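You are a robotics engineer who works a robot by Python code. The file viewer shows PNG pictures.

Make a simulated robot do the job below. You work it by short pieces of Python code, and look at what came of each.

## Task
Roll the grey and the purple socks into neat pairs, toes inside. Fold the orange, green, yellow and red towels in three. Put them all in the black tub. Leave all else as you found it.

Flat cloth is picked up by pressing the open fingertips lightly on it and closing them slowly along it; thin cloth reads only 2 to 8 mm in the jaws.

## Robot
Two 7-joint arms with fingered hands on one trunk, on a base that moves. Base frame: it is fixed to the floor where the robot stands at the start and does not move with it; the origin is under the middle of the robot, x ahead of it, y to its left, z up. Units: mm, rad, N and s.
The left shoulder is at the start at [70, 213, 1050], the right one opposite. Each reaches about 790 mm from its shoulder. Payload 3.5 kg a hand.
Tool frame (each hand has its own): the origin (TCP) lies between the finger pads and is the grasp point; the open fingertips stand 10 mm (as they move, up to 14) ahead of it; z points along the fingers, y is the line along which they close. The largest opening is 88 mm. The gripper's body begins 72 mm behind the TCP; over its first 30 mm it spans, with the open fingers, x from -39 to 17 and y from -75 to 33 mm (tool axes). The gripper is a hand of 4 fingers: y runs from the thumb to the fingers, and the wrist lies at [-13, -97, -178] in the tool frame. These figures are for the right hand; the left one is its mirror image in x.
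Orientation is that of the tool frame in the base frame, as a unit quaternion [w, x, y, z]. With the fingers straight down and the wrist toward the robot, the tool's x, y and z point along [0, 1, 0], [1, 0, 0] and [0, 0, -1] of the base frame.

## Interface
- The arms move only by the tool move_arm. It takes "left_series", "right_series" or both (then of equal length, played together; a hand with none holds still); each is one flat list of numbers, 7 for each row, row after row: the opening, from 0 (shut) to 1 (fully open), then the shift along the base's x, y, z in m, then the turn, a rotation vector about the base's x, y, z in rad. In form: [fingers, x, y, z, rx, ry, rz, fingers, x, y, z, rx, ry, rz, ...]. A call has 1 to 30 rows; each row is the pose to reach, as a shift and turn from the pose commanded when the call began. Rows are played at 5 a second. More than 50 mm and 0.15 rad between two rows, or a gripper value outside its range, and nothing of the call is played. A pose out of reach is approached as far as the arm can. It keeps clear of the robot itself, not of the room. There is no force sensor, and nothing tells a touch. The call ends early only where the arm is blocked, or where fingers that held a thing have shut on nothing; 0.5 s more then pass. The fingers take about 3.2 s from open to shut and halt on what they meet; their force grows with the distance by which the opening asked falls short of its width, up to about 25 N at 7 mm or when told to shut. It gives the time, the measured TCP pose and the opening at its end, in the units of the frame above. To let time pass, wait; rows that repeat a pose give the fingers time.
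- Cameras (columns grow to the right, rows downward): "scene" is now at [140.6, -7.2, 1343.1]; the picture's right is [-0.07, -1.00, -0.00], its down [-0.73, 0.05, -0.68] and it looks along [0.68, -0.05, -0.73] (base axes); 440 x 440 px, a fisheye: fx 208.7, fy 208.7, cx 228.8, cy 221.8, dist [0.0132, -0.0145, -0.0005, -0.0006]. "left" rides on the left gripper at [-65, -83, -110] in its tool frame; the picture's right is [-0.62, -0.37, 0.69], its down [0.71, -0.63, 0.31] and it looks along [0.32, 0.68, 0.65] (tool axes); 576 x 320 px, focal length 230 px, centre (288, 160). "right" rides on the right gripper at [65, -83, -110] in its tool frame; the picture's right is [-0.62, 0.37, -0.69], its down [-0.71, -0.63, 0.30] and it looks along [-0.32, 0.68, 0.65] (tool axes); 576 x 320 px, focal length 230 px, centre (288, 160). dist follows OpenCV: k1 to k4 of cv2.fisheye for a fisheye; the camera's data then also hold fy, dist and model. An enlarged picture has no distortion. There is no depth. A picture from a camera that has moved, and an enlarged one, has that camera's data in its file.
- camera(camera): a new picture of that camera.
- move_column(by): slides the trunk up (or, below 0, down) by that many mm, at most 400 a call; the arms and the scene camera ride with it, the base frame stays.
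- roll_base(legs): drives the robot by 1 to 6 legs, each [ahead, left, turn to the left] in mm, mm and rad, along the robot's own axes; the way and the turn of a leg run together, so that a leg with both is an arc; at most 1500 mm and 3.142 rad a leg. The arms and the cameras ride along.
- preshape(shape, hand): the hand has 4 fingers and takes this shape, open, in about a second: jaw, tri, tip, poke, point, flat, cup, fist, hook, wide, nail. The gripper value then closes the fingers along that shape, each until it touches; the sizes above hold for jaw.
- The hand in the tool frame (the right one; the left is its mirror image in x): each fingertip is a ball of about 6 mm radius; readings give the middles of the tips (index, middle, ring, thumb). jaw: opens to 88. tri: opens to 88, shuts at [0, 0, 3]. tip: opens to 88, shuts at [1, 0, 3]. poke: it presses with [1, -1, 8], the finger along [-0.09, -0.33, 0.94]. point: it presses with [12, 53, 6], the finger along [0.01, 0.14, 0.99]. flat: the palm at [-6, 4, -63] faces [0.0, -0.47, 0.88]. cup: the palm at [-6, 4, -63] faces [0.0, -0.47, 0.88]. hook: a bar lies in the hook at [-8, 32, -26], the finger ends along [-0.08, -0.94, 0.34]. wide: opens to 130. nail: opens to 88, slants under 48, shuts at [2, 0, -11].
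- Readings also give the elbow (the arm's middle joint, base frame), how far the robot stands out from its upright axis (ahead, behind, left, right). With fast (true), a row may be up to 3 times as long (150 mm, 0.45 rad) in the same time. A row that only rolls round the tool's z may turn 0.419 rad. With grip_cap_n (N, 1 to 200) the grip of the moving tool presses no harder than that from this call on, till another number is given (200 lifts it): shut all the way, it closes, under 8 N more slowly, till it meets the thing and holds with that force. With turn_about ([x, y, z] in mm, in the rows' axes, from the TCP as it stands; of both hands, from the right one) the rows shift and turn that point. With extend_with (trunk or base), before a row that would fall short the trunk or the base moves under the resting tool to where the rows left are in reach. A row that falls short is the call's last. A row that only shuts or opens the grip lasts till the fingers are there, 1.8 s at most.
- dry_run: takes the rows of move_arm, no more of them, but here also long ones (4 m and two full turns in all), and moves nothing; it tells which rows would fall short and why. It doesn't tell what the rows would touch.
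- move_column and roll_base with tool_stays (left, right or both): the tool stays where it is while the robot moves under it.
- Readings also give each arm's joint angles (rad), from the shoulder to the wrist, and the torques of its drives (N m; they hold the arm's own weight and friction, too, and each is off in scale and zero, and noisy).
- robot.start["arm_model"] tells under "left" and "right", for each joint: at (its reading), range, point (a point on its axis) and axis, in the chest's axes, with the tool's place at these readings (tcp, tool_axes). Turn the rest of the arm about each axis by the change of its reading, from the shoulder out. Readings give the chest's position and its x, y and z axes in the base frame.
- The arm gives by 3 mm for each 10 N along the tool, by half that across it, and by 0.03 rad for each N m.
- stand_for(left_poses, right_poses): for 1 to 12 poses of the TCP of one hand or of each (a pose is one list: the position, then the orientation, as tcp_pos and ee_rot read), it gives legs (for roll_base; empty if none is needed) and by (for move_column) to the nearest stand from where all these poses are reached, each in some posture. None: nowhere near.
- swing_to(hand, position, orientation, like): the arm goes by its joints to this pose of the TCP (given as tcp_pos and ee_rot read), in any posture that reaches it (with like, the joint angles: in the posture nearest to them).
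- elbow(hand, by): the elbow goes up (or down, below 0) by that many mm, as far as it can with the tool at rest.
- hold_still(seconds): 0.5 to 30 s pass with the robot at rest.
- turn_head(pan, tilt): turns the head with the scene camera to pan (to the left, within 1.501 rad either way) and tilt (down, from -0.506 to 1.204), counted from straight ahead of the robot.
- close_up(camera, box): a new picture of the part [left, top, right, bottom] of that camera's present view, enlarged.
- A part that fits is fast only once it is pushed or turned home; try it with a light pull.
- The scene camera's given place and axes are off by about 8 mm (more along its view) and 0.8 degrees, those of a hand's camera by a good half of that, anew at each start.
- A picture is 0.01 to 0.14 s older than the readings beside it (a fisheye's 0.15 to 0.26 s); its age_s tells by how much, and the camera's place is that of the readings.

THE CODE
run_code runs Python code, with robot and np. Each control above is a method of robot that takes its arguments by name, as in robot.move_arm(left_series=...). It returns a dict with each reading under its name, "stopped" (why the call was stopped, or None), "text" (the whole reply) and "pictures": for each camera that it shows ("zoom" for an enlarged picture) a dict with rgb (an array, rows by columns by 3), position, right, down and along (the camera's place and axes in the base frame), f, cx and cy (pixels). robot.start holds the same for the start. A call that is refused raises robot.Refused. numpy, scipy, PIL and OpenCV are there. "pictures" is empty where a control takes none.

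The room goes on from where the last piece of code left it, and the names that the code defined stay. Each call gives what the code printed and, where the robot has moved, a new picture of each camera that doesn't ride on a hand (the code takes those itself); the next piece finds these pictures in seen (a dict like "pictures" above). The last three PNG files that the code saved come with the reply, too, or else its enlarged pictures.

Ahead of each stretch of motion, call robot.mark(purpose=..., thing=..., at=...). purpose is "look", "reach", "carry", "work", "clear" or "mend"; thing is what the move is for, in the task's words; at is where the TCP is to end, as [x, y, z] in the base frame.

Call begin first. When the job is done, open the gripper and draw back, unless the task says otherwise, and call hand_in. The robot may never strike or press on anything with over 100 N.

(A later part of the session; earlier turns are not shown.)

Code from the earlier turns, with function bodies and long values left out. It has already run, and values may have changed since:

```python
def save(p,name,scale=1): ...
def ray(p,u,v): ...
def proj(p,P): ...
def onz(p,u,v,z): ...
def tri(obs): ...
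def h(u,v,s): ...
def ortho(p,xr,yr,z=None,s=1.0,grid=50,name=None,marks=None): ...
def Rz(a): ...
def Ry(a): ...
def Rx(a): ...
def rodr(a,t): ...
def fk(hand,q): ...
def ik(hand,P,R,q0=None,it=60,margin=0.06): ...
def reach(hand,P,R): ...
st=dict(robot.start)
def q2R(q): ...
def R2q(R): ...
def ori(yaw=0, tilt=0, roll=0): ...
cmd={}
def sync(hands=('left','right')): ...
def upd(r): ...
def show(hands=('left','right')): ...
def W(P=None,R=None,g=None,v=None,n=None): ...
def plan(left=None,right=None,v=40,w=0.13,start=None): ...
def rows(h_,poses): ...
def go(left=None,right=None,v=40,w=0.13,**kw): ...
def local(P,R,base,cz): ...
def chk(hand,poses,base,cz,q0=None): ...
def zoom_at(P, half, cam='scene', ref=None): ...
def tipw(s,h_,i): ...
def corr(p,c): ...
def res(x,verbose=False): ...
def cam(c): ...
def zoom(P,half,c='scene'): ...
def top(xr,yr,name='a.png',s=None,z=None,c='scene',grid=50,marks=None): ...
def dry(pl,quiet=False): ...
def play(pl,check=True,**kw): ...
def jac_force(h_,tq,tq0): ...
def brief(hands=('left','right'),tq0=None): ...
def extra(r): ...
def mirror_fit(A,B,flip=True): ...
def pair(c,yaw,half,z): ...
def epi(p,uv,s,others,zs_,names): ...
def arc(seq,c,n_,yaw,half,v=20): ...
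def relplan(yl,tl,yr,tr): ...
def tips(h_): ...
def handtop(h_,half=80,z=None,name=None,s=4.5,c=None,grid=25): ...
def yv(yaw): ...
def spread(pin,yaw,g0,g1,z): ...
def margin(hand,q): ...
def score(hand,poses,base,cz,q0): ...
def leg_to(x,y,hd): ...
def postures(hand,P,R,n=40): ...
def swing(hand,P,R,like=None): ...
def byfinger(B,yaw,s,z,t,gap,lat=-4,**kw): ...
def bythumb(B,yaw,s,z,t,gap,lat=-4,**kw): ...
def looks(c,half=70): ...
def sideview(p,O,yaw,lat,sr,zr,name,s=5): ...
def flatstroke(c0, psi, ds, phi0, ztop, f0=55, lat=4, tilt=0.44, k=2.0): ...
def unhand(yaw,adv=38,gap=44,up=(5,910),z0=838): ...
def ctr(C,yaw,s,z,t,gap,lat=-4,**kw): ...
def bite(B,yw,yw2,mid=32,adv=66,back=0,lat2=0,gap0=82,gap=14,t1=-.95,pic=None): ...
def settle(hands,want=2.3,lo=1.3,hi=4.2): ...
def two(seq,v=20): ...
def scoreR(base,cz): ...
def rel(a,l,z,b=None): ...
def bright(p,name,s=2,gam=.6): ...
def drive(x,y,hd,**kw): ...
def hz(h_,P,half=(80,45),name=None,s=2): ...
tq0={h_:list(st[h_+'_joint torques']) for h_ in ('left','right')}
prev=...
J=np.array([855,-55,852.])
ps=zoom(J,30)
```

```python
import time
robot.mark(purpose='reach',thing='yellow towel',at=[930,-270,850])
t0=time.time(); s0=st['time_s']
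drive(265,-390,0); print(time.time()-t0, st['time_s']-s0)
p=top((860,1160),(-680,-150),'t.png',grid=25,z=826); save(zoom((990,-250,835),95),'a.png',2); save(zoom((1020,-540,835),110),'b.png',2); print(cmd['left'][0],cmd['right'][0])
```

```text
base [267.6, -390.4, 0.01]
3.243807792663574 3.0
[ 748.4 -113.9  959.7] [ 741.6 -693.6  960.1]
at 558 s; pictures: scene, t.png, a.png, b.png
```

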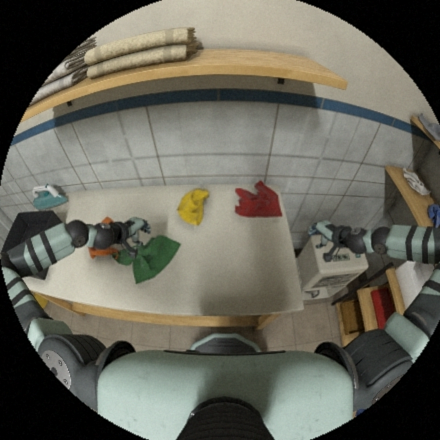

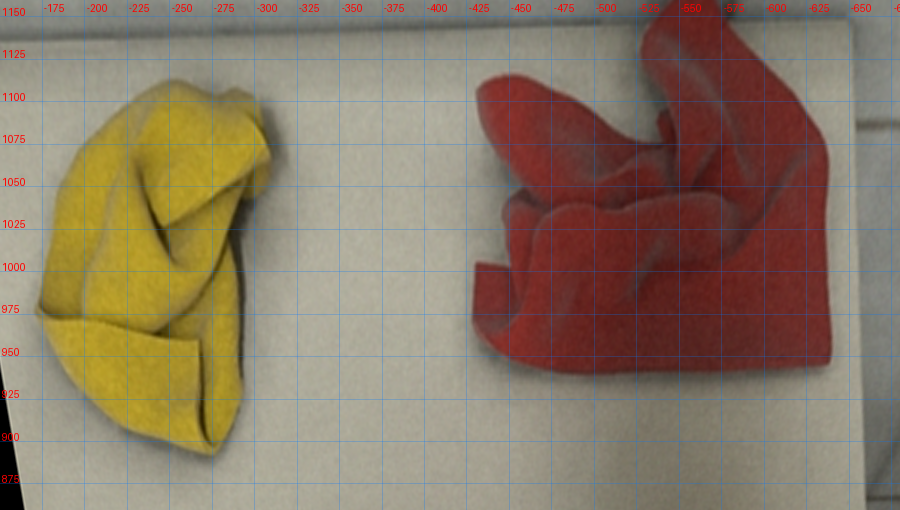

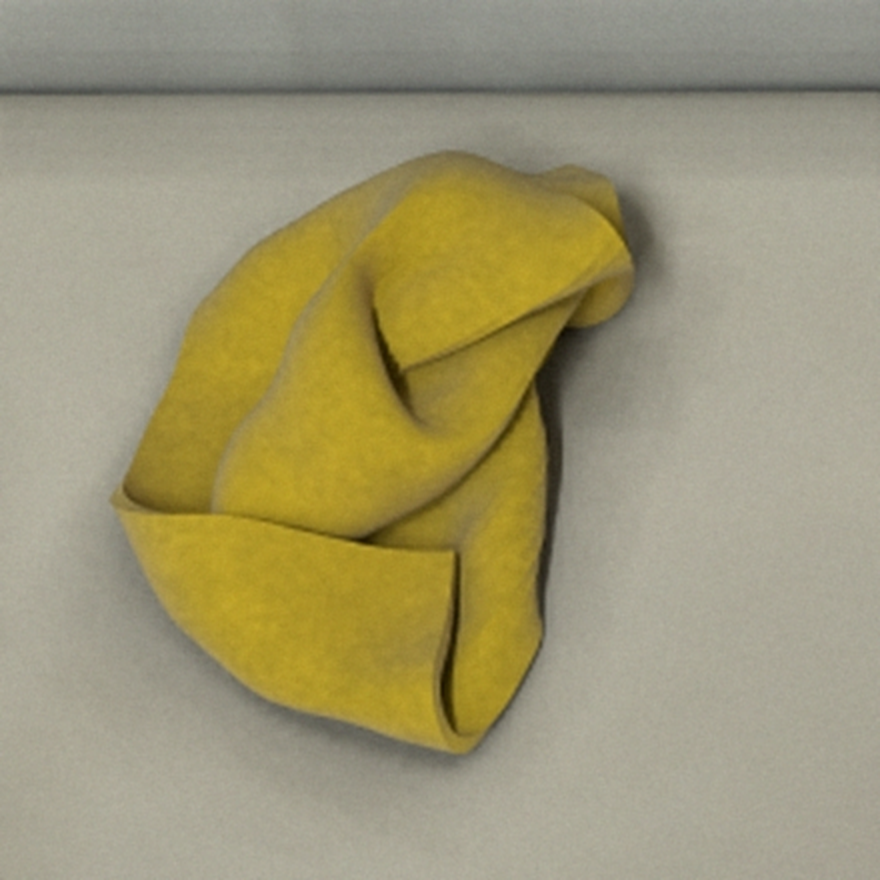

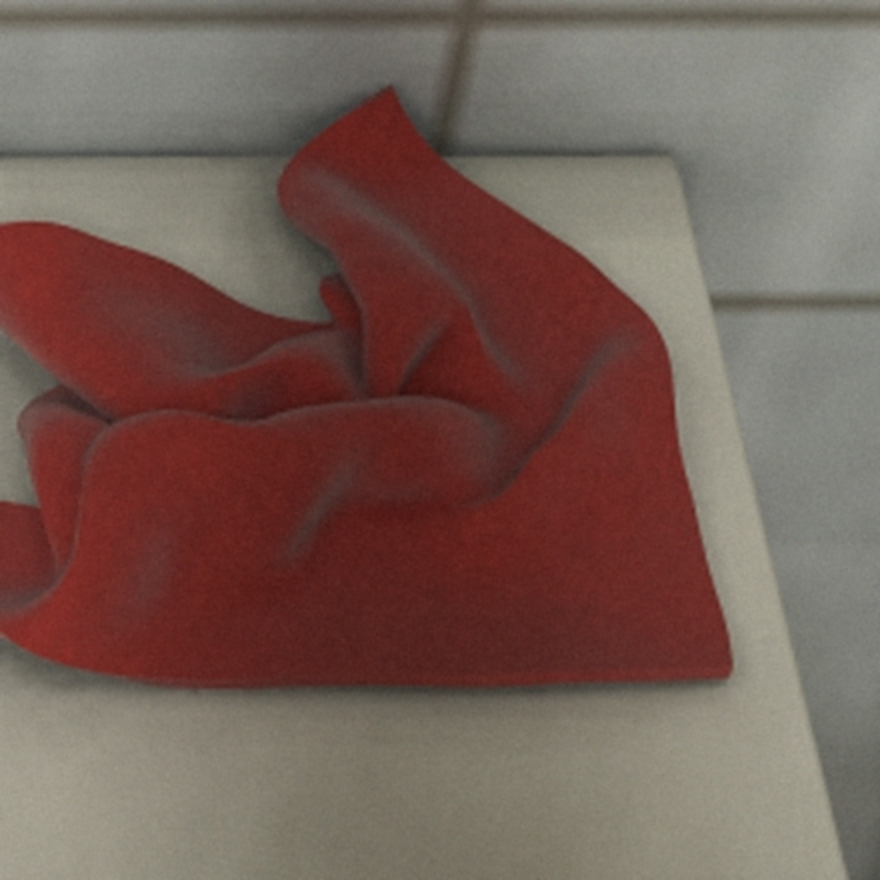

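```python
robot.mark(purpose='reach',thing='red towel (near corners)',at=[970,-617,831])
go(left=[W((900,-370,915),ori(-.3,.1),.4,v=35),None],right=[W((930,-630,900),ori(0,.05),.42,v=35),W((966,-617,862),ori(0,0),v=20)]); brief()
handtop('right',70,z=823,name='r.png'); ql=hz('left',(990,-445,830),(90,50)); save(zoom((990,-450,830),50),'a.png',2)
```

```text
left cmd z 915.0 err [ 0.1 -2.   0. ] w 35.1 tips z [3.9 2.6 0.3 3.5] y [ 23.5  23.4  24.2 -24.2] 
right cmd z 862.0 err [ 1.2 -1.5 -1.2] w 36.1 tips z [ 3.2  3.  -0.3  2.6] y [ 23.4  24.3  23.7 -24.9]
at 562 s; pictures: scene, r.png, l.png, a.png
```

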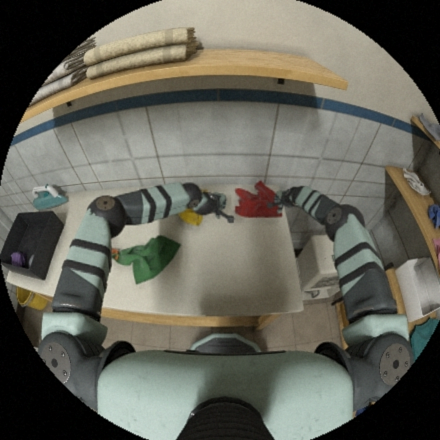

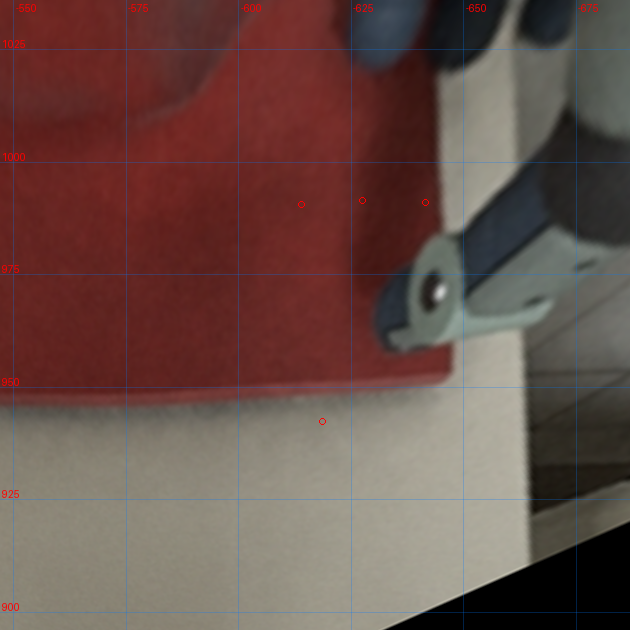

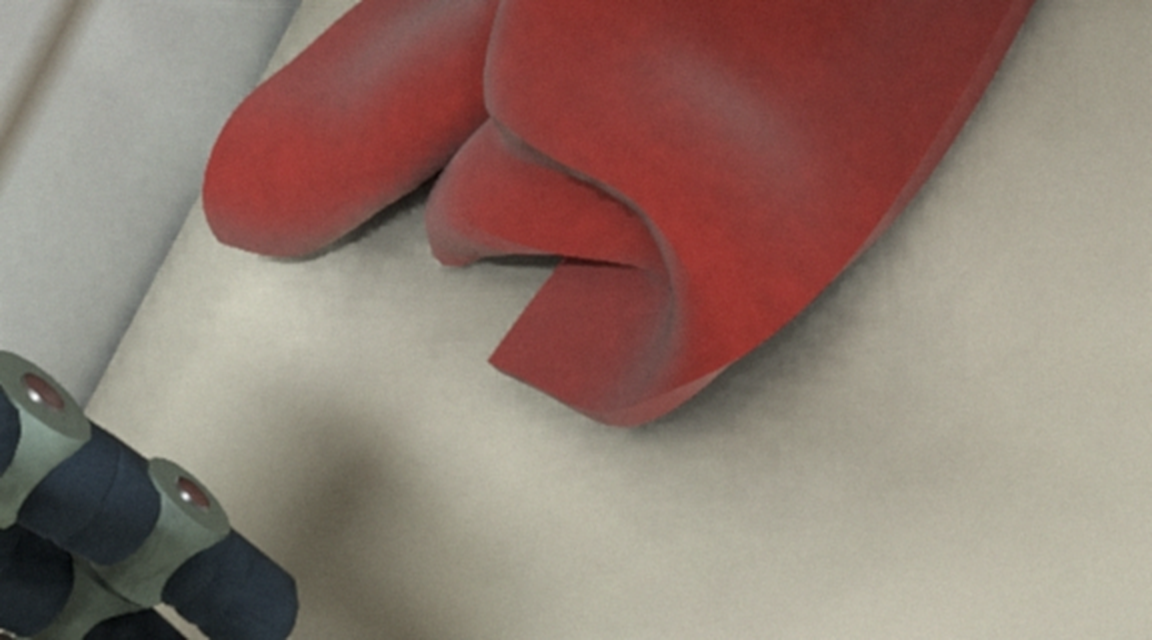

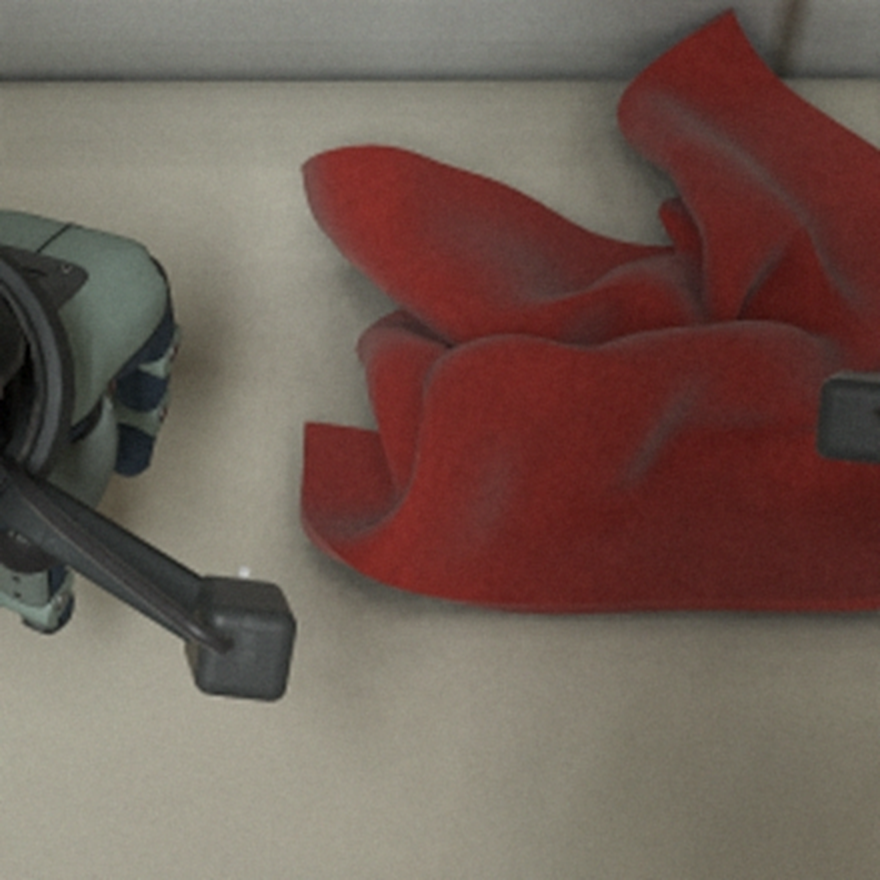

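```python
go(right=[W((973,-621,845),ori(0,.02),v=12),W((973,-621,830),v=8)],grip_cap_n=12); brief(['right']); settle(['right'],want=3,lo=2,hi=5)
save(cam('right'),'r1.png',1.5)
t0=time.time(); s0=st['time_s']
go(right=[W(g=0,n=8)],grip_cap_n=12); brief(['right']); save(cam('right'),'r2.png',1.5)
go(right=[W(cmd['right'][0]+[-12,0,24],ori(0,.1),v=10)]); brief(['right']); print(time.time()-t0,st['time_s']-s0)
hz('right',cmd['right'][0]-[0,0,5],(90,50),'r.png')
```

```text
right cmd z 830.0 err [ 3.5 -2.7  1.9] w 36.8 tips z [ 3.2  3.  -0.3  1.6] y [ 23.4  24.3  23.7 -25.5] 
right cmd z 827.0 err [ 4.2 -2.2  4.3] w 37.4 tips z [ 3.4  2.6 -0.3  1.6] y [ 24.3  24.6  23.7 -25.5] 
right cmd z 827.0 err [ 5.2 -1.1  3.5] w 9.9 tips z [ 2.6  1.1  0.5 -0.1] y [ 8.7  8.5  5.1 -5.7] 
right cmd z 851.0 err [ 0.7 -1.8 -0.4] w 7.6 tips z [ 2.6  1.7 -0.4  0.7] y [ 8.7  8.4  3.9 -5.8] 
18.778836250305176 3.5
at 567 s; pictures: scene, r1.png, r2.png, r.png
```

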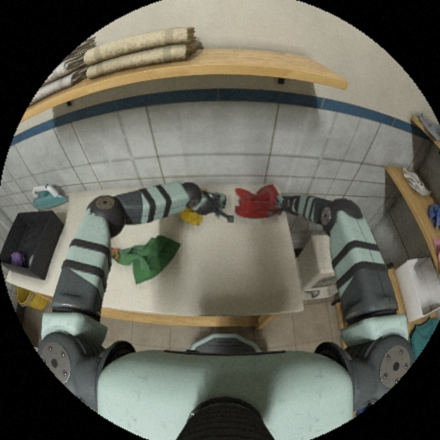

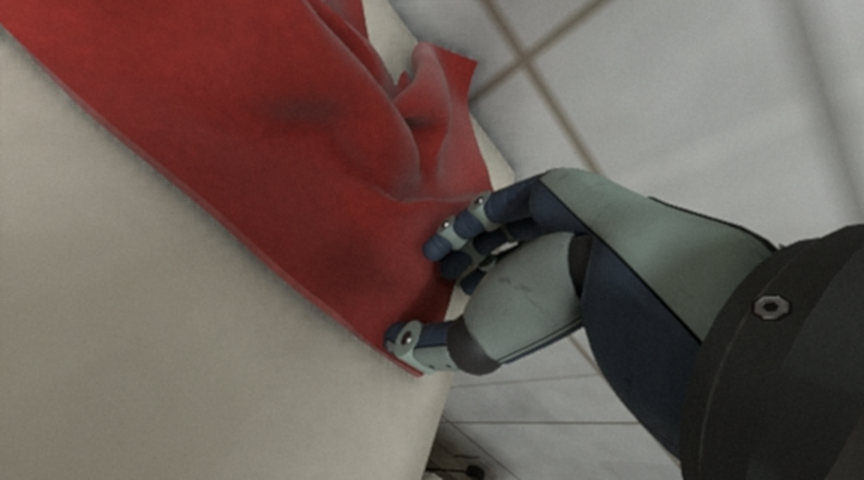

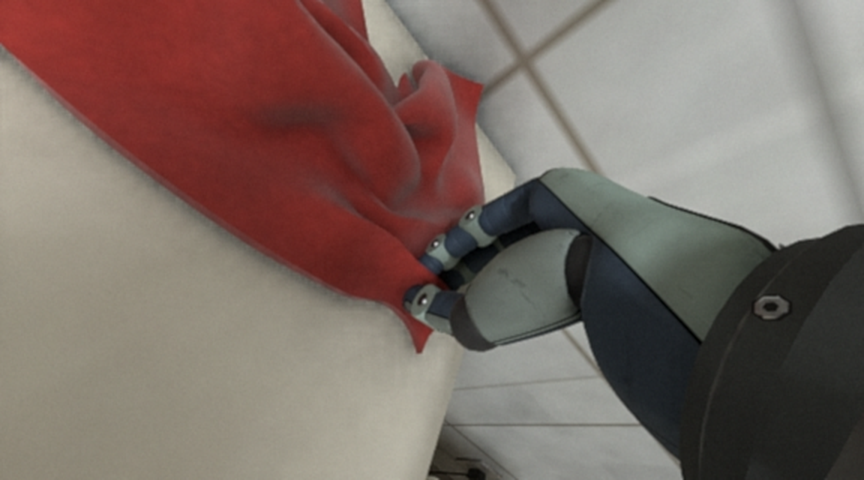

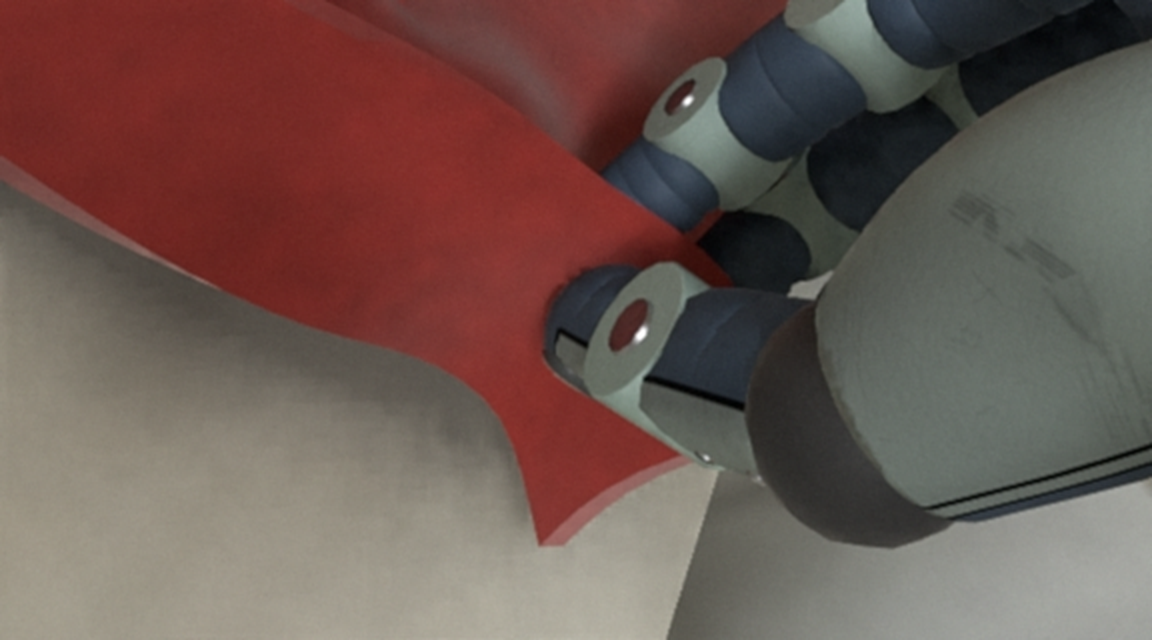

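```python
robot.mark(purpose='work',thing='red towel (spread out)',at=[720,-610,860])
go(right=[W((860,-630,862),ori(-.15,.1),v=25),W((720,-612,860),ori(-.45,.1),v=25)],left=[W((860,-345,915),ori(-.5,.1),v=20),None]); brief(['right'])
top((680,1120),(-680,-320),'t.png',grid=25,z=823); save(cam('left'),'l.png',1.5)
```

```text
right cmd z 860.0 err [ 1.  -1.7 -0.9] w 3.4 tips z [ 4.   2.5 -0.1  0.9] y [ 8.   7.8  2.2 -5. ]
at 571 s; pictures: scene, t.png, l.png
```

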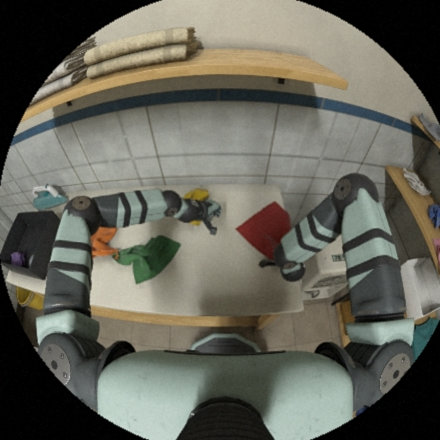

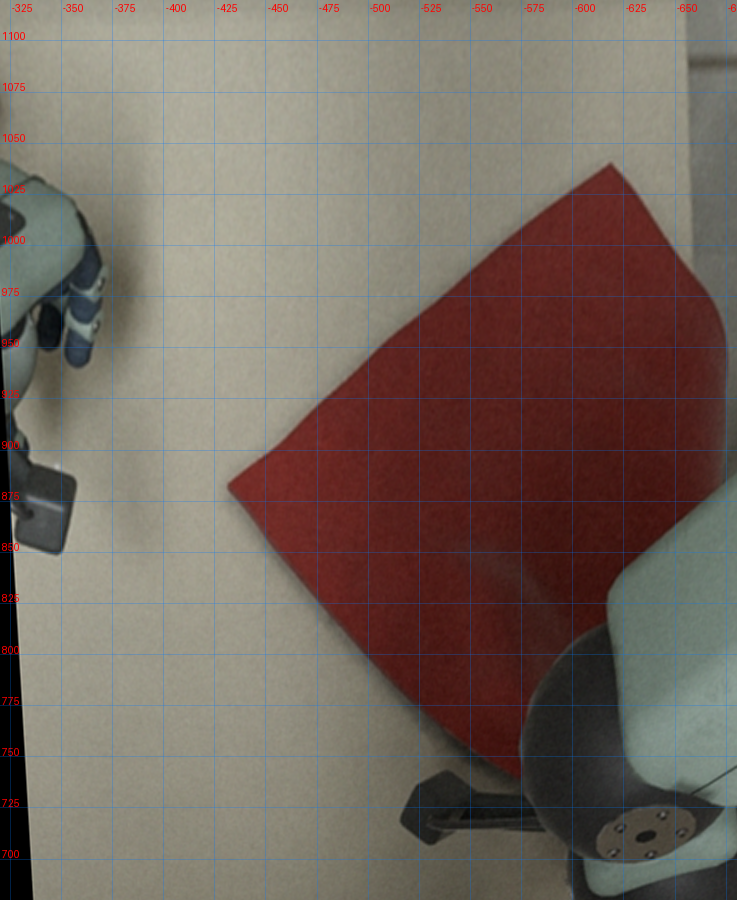

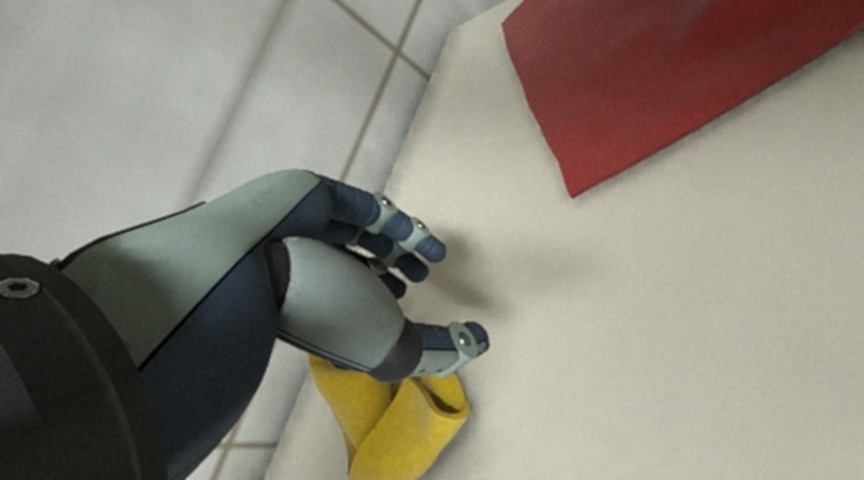

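```python
def cpos(h_,C,yaw,g=.4,inset=3,lat=22,far=False):
    u=yv(yaw)[:2]; n=np.array([-u[1],u[0]]); sg=-1 if h_=='left' else 1
    return np.array(C,float)+sg*lat*n+(-1 if far else 1)*(inset+44*g+6)*u
print(onz(cam('left'),*h(572,196,1.5),822))
robot.mark(purpose='reach',thing='red towel (left corner)',at=[883,-466,830])
c=cpos('left',(882,-431),-.87)
go(left=[W(np.r_[c,860],ori(-.87,0),.4,v=30)]); brief(['left'])
handtop('left',60,z=822,name='l.png')
```

```text
[ 887.38986527 -434.85369114  822.        ]
left cmd z 860.0 err [-0.1 -2.   0. ] w 35.2 tips z [3.9 2.6 0.3 3.5] y [ 23.5  23.4  24.2 -24.2]
at 573 s; pictures: scene, l.png
```

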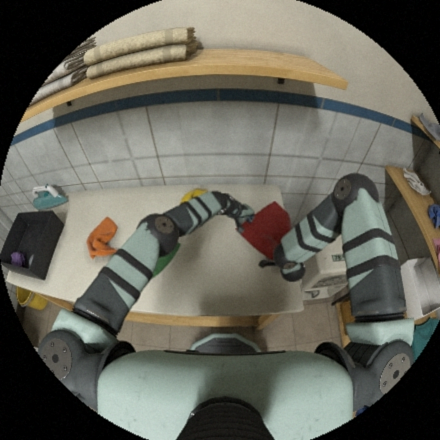

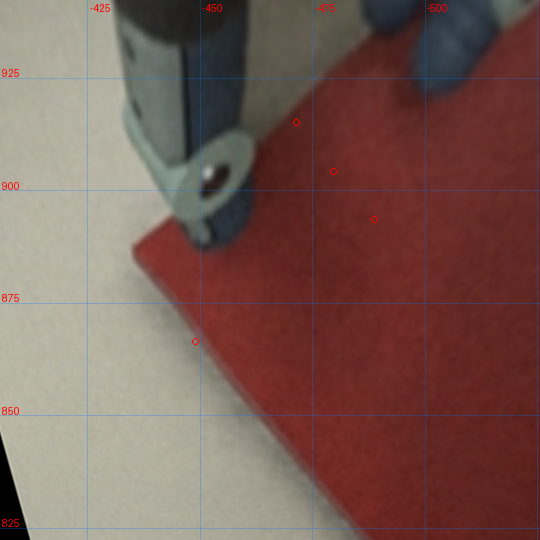

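```python
c=c+[3,-2]
go(left=[W(np.r_[c,843],v=12),W(np.r_[c,829],v=8)],grip_cap_n=12); settle(['left'],want=3,lo=2,hi=5)
go(left=[W(g=0,n=8)],grip_cap_n=12); brief(['left'])
robot.mark(purpose='work',thing='red towel (lay square)',at=[640,-352,845])
go(left=[W(np.r_[c+[-8,4],852],ori(-.85,.05),v=10),W((770,-395,852),ori(-.45,.05),v=25),W((690,-356,850),ori(-.1,.05),v=25),W((640,-352,846),ori(0,.05),v=20)],
   right=[None,W((688,-575,852),ori(-.35,.05)),W((670,-555,850),ori(-.1,.05)),W((640,-552,846),ori(0,.05))]); brief()
top((560,940),(-660,-260),'t.png',grid=25,z=822); save(cam('left'),'l.png',1.5); save(cam('right'),'r.png',1.5)
```

```text
left cmd z 829.0 err [ 1.  -4.8  4.8] w 10.7 tips z [3.4 1.7 0.2 0.1] y [10.9  9.7  6.3 -3.3] 
left cmd z 846.0 err [-1.1 -1.1  1.1] w 6.8 tips z [3.4 3.2 0.3 1.4] y [ 9.3  8.7  5.6 -4.7] 
right cmd z 846.0 err [ 1.5 -1.8 -0.7] w 3.1 tips z [ 4.   3.5 -0.1  2.1] y [ 8.   6.7  2.2 -6.1]
at 582 s; pictures: scene, t.png, l.png, r.png
```

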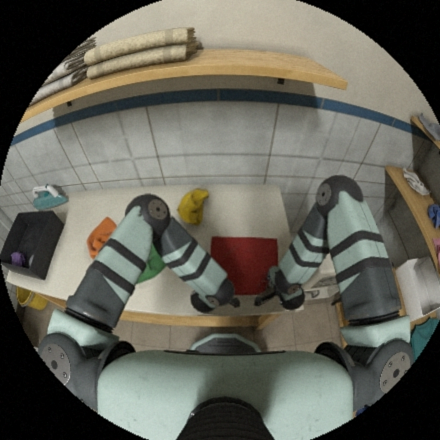

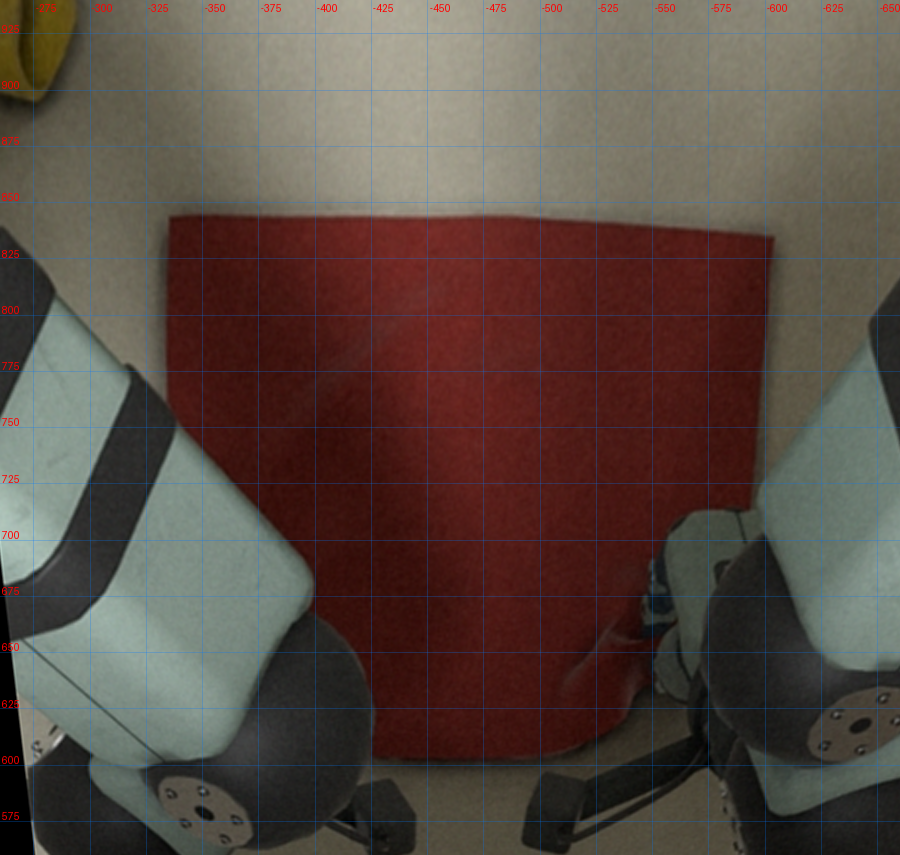

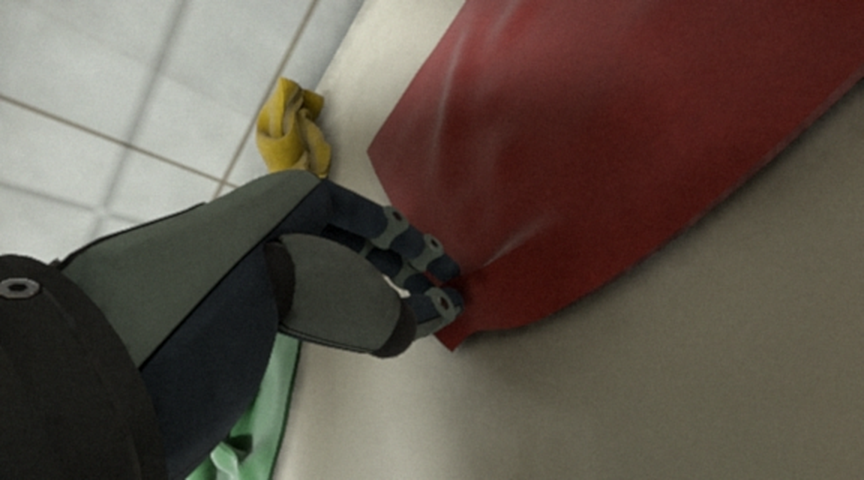

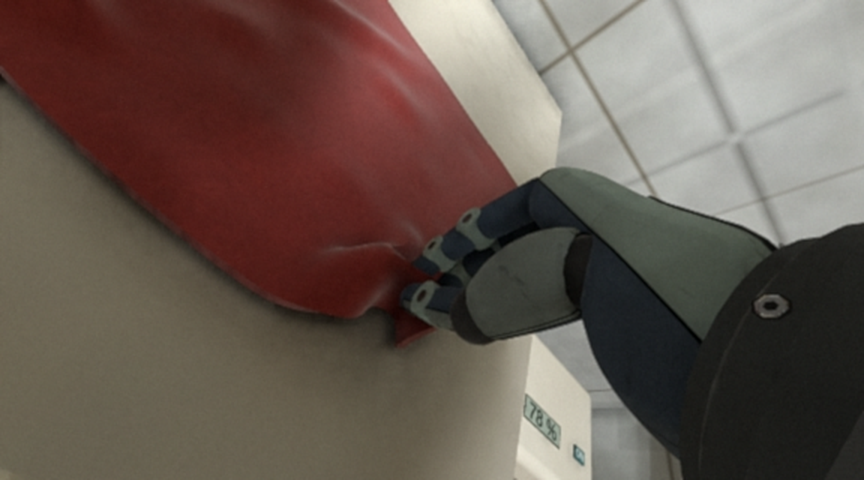

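```python
robot.mark(purpose='work',thing='red towel (fold first third)',at=[724,-355,846])
def seq2(pts,yl,yr,v=14,yaw=0):
    return [W((x,yl,z),ori(yaw,t),v=v) for x,z,t in pts],[W((x+dxr,yr,z),ori(yaw,t),v=v) for x,z,t in pts]
dxr=-3
L_,R_=seq2([(648,866,-.1),(678,878,-.42),(706,867,-.72),(722,847,-.9)],-354,-578)
go(left=L_,right=R_); brief()
top((600,900),(-640,-290),'t.png',grid=25,z=822); save(cam('left'),'l.png',1.5); save(cam('right'),'r.png',1.5)
```

```text
left cmd z 847.0 err [-0.6 -2.1  0.8] w 6.5 tips z [3.  1.9 0.4 1.2] y [ 8.1  7.6  4.6 -6.1] 
right cmd z 847.0 err [ 1.  -1.9 -0.9] w 3.0 tips z [ 3.8  1.4 -0.1  1.8] y [ 7.5  6.8  2.2 -7.4]
at 585 s; pictures: scene, t.png, l.png, r.png
```

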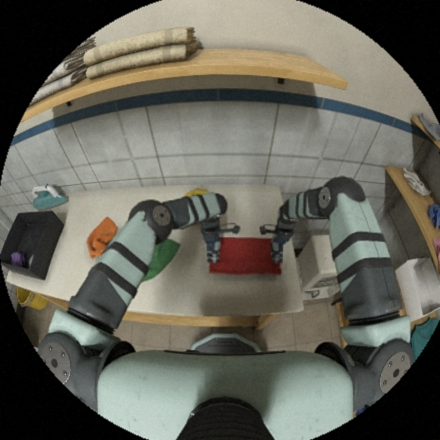

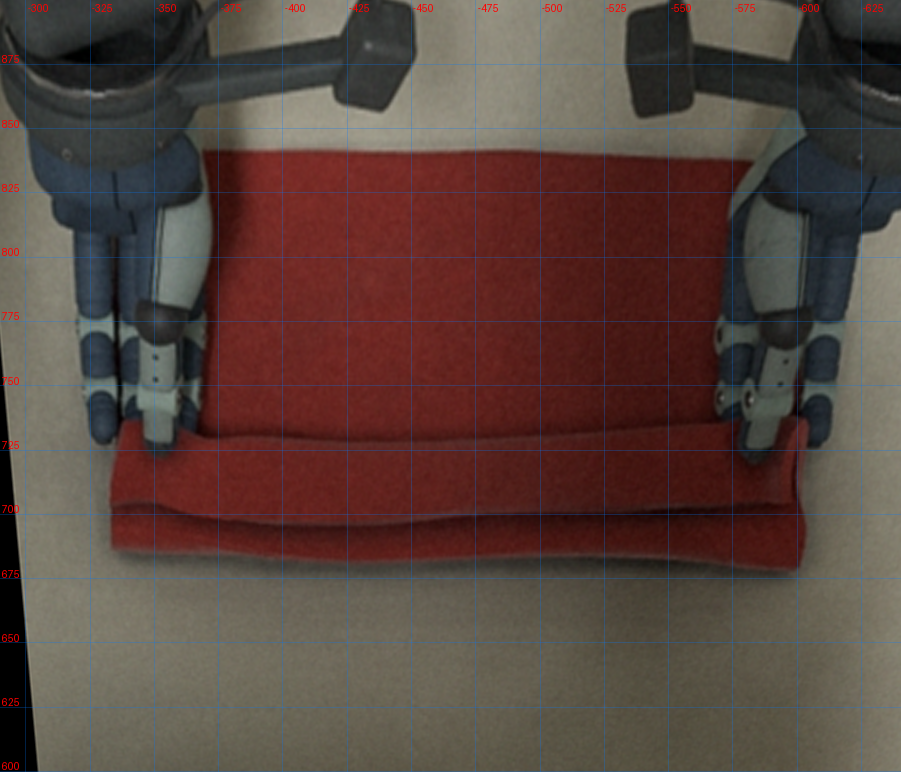

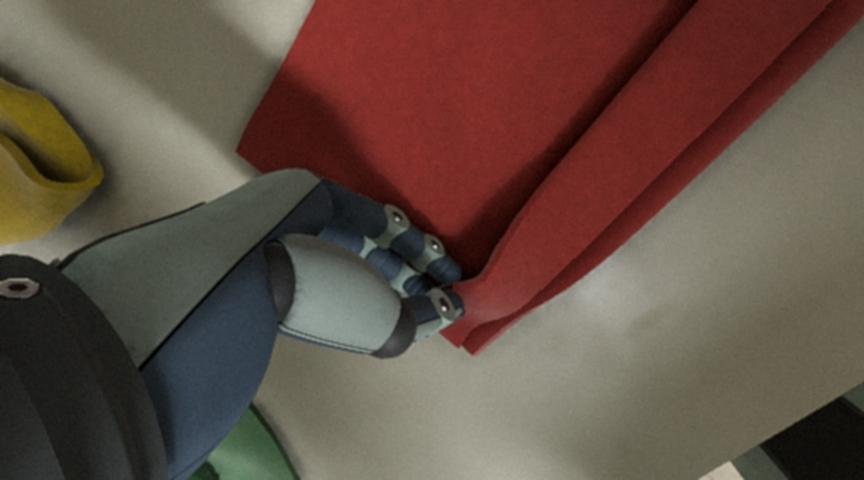

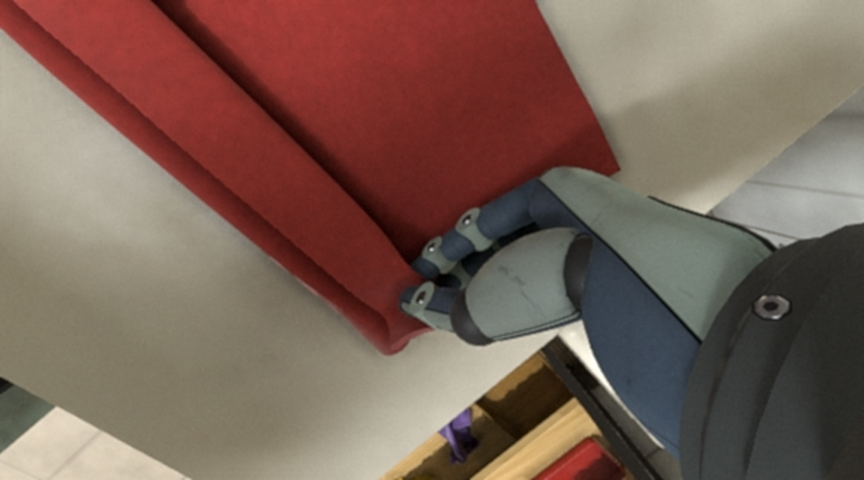

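```python
def rel2(pts,yl,yr,yaw=0):
    return [W((x,yl,z),ori(yaw,t),g,n=n) for x,z,t,g,n in pts],[W((x+dxr,yr,z),ori(yaw,t),g,n=n) for x,z,t,g,n in pts]
L_,R_=rel2([(728,852,-.8,.4,6),(745,866,-.55,.5,3),(765,885,-.3,.45,3)],-354,-578)
go(left=L_,right=R_); brief()
top((600,900),(-640,-290),'t.png',grid=25,z=822); save(cam('left'),'l.png',1.5); save(cam('right'),'r.png',1.5)
```

```text
left cmd z 885.0 err [-0.9 -1.6  0.3] w 40.2 tips z [2.9 2.5 0.3 2.1] y [ 25.2  26.   26.6 -26.7] 
right cmd z 885.0 err [ 0.7 -1.7 -1.1] w 37.8 tips z [3.8 3.1 0.1 2.8] y [ 25.   24.4  25.9 -25.3]
at 589 s; pictures: scene, t.png, l.png, r.png
```

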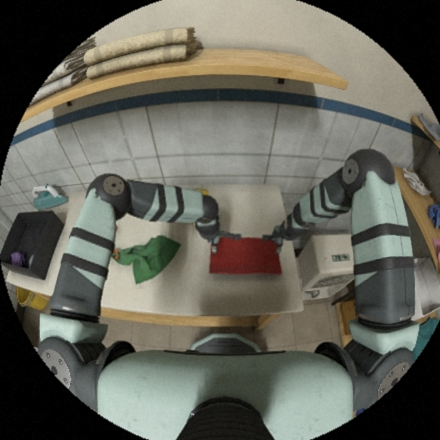

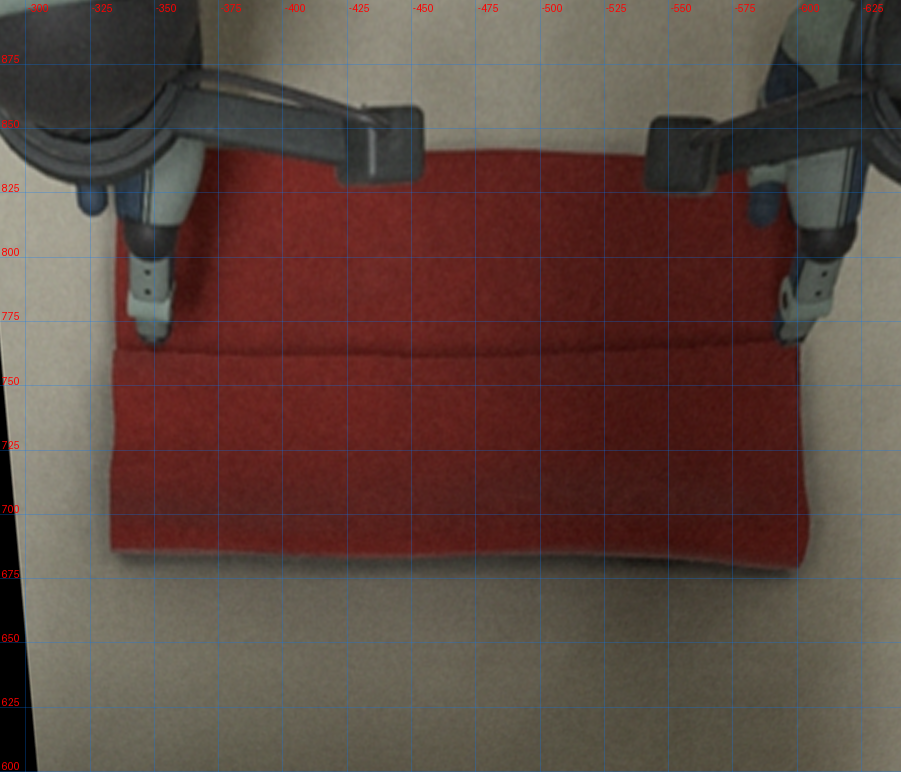

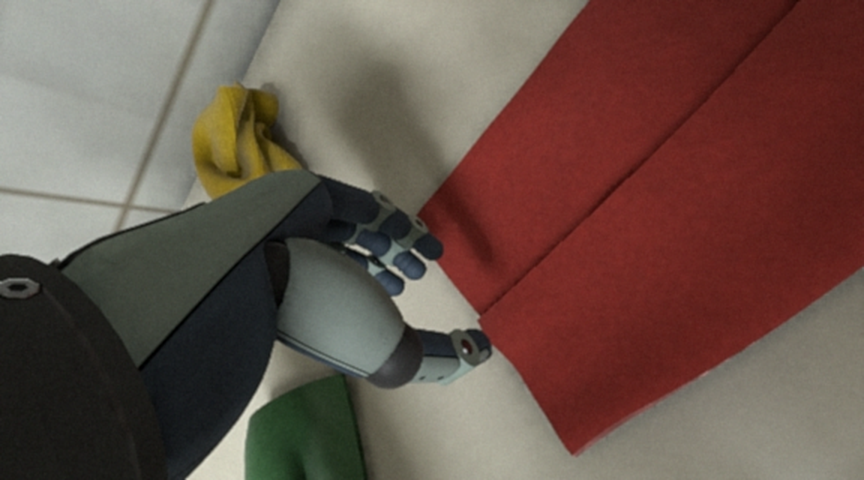

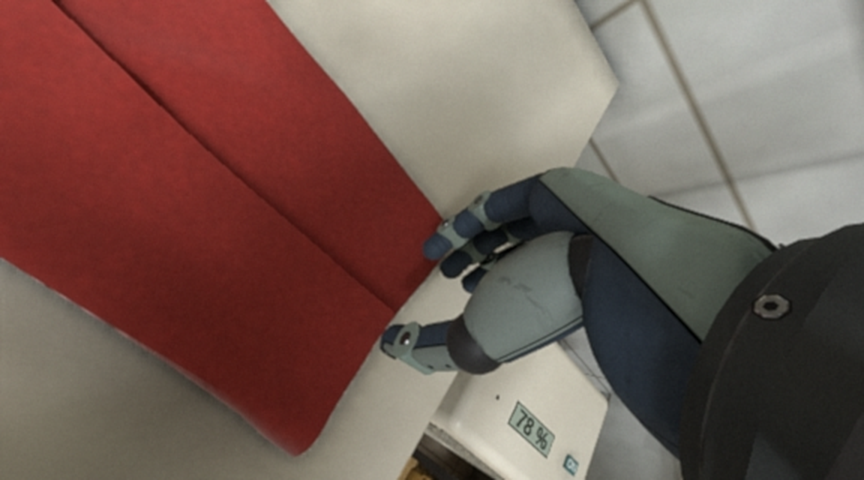

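```python
pl=cam('left');pr=cam('right')
print('far L',onz(pl,*h(418,214,1.5),822).round(),'flap L',onz(pl,*h(478,319,1.5),824).round(),'flap R',onz(pr,*h(393,314,1.5),824).round(),'far R edge',onz(pr,*h(430,205,1.5),822).round(),onz(pr,*h(445,222,1.5),822).round())
robot.mark(purpose='reach',thing='red towel (far corners)',at=[816,-358,830])
go(left=[W((816,-358,856),ori(0,0),.38,v=25)],right=[W((811,-577,856),ori(0,0),.38,v=25)]); brief()
handtop('left',60,z=822,name='l.png'); handtop('right',60,z=822,name='r.png')
```

```text
far L [ 843. -347.  822.] flap L [ 763. -334.  824.] flap R [ 765. -601.  824.] far R edge [ 836. -575.  822.] [ 837. -591.  822.]
left cmd z 856.0 err [-0.7 -1.7  0.7] w 32.5 tips z [2.7 3.1 0.2 2.6] y [ 21.2  22.9  23.2 -21.7] 
right cmd z 856.0 err [ 0.5 -1.8 -1. ] w 33.1 tips z [2.9 2.6 0.2 3.3] y [ 21.6  22.4  22.8 -24. ]
at 590 s; pictures: scene, l.png, r.png
```

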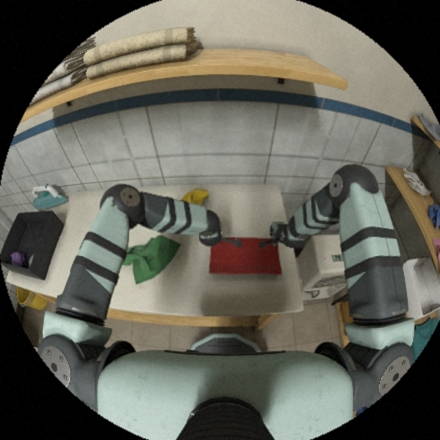

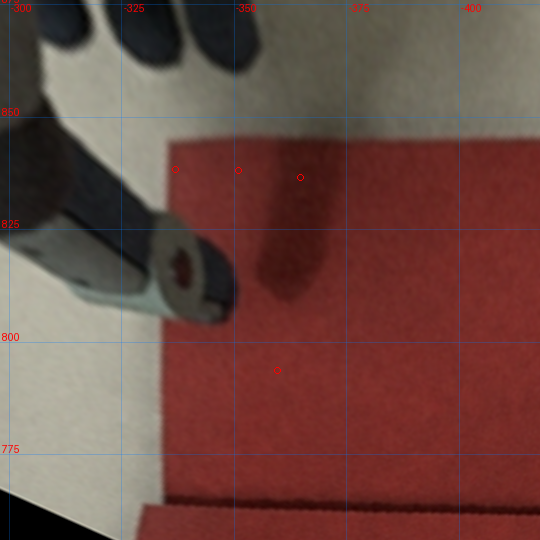

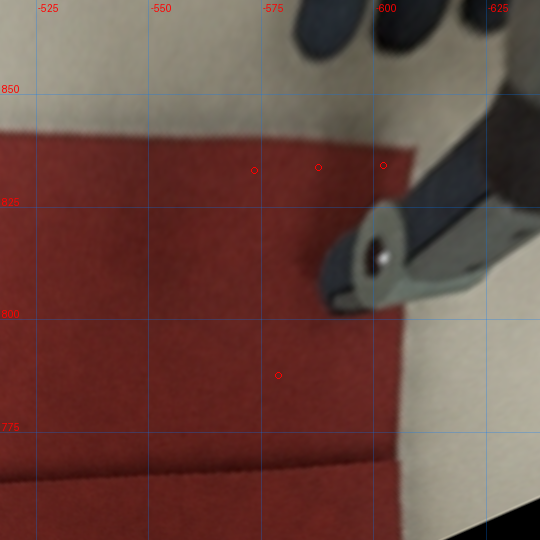

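```python
go(left=[W((816,-357,842),v=14),W((816,-357,829),v=8)],right=[W((812,-582,842),v=14),W((812,-582,828),v=8)],grip_cap_n=12); settle(['left','right'],want=3,lo=1.8,hi=5)
go(left=[W(g=0,n=7)],right=[W(g=0,n=7)],grip_cap_n=12); brief()
robot.mark(purpose='work',thing='red towel (fold second third)',at=[733,-357,853])
dxr=0
L_,R_=seq2([(812,852,.05),(796,872,.25),(768,878,.45),(746,868,.6),(731,853,.68)],-356,-582,v=14)
pl_=plan(left=L_,right=R_); ok=dry(pl_)
if ok: play(pl_,check=False)
brief()
top((600,900),(-640,-290),'t.png',grid=25,z=826); save(cam('left'),'l.png',1.5); save(cam('right'),'r.png',1.5)
```

```text
left cmd z 829.0 err [ 0.6 -2.6  4.1] w 11.5 tips z [ 2.9  1.9 -0.7 -0.3] y [11.  10.3  8.6 -3.2] 
right cmd z 828.0 err [ 1.4 -1.9  1.7] w 11.8 tips z [ 3.   3.  -0.3  0.3] y [10.1 10.7  8.  -5.3] 
DRY: every row is in reach
left cmd z 853.0 err [-0.5 -2.2  0.2] w 9.8 tips z [ 2.9  2.5 -0.2  0.2] y [11.   8.6  6.6 -1.5] 
right cmd z 853.0 err [ 0.1 -1.9 -0.5] w 8.1 tips z [3.8 2.9 0.1 0. ] y [ 9.9 10.   4.1 -3.9]
at 597 s; pictures: scene, t.png, l.png, r.png
```

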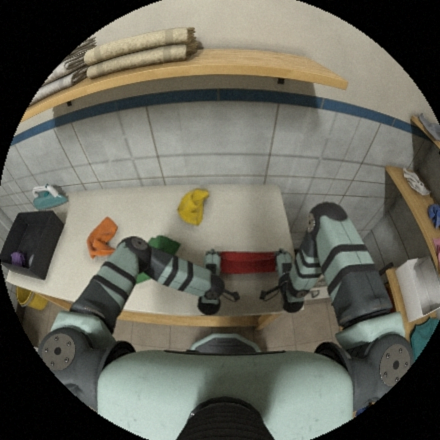

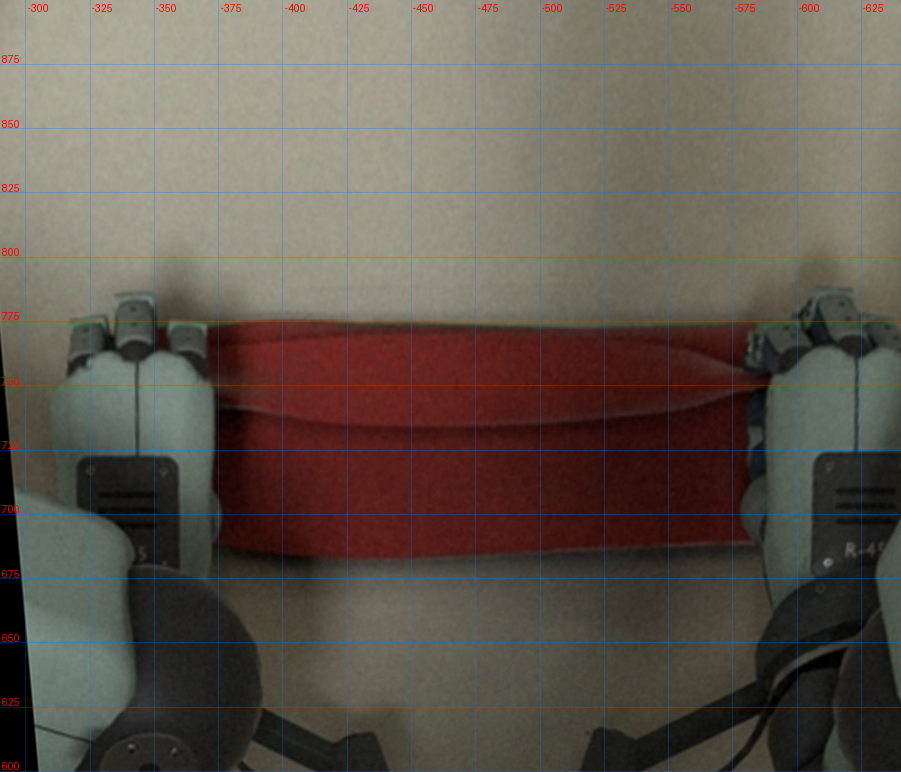

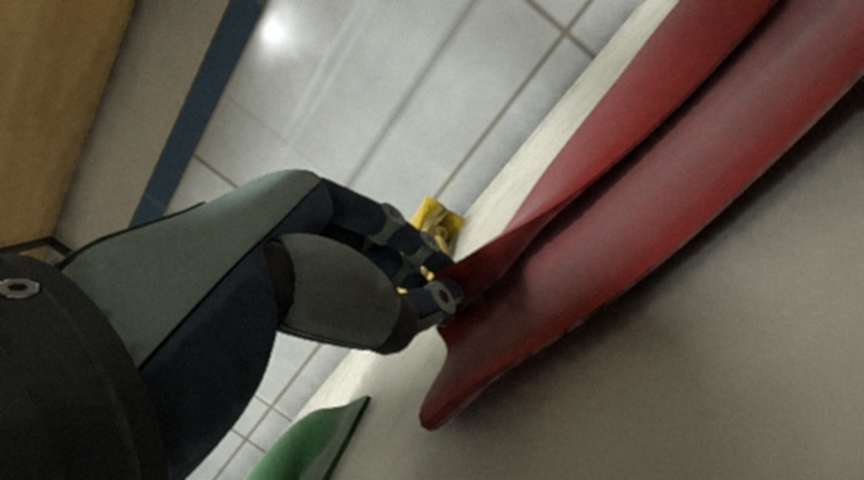

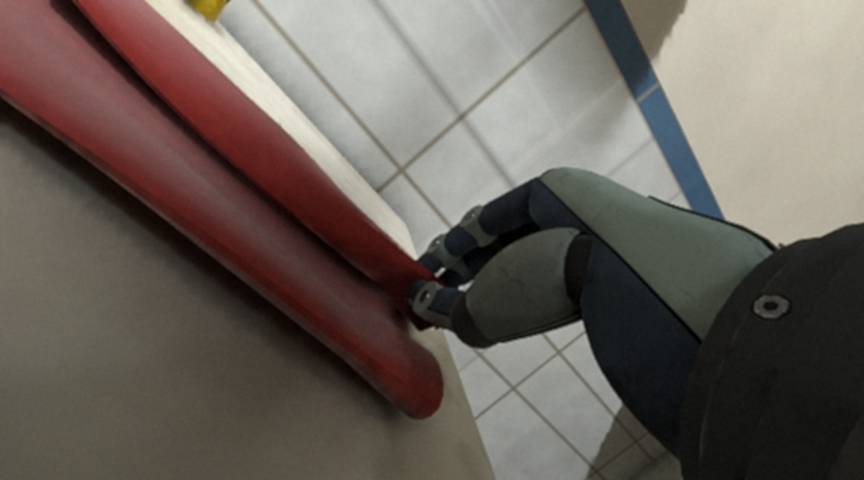

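```python
L_,R_=rel2([(723,851,.7,0,2),(718,856,.62,.4,6),(703,870,.42,.5,3),(690,895,.15,.5,3)],-356,-582)
go(left=L_,right=R_); brief()
top((600,900),(-640,-290),'t.png',grid=25,z=828); save(cam('left'),'l.png',1.5); save(cam('right'),'r.png',1.5)
```

```text
left cmd z 895.0 err [-0.4 -2.1  0.9] w 43.0 tips z [3.3 3.1 0.  1.7] y [ 27.2  27.8  27.9 -29.5] 
right cmd z 895.0 err [ 0.7 -1.8 -1. ] w 42.8 tips z [ 2.6  2.5 -0.4  1.3] y [ 27.7  27.5  27.3 -29.2]
at 601 s; pictures: scene, t.png, l.png, r.png
```

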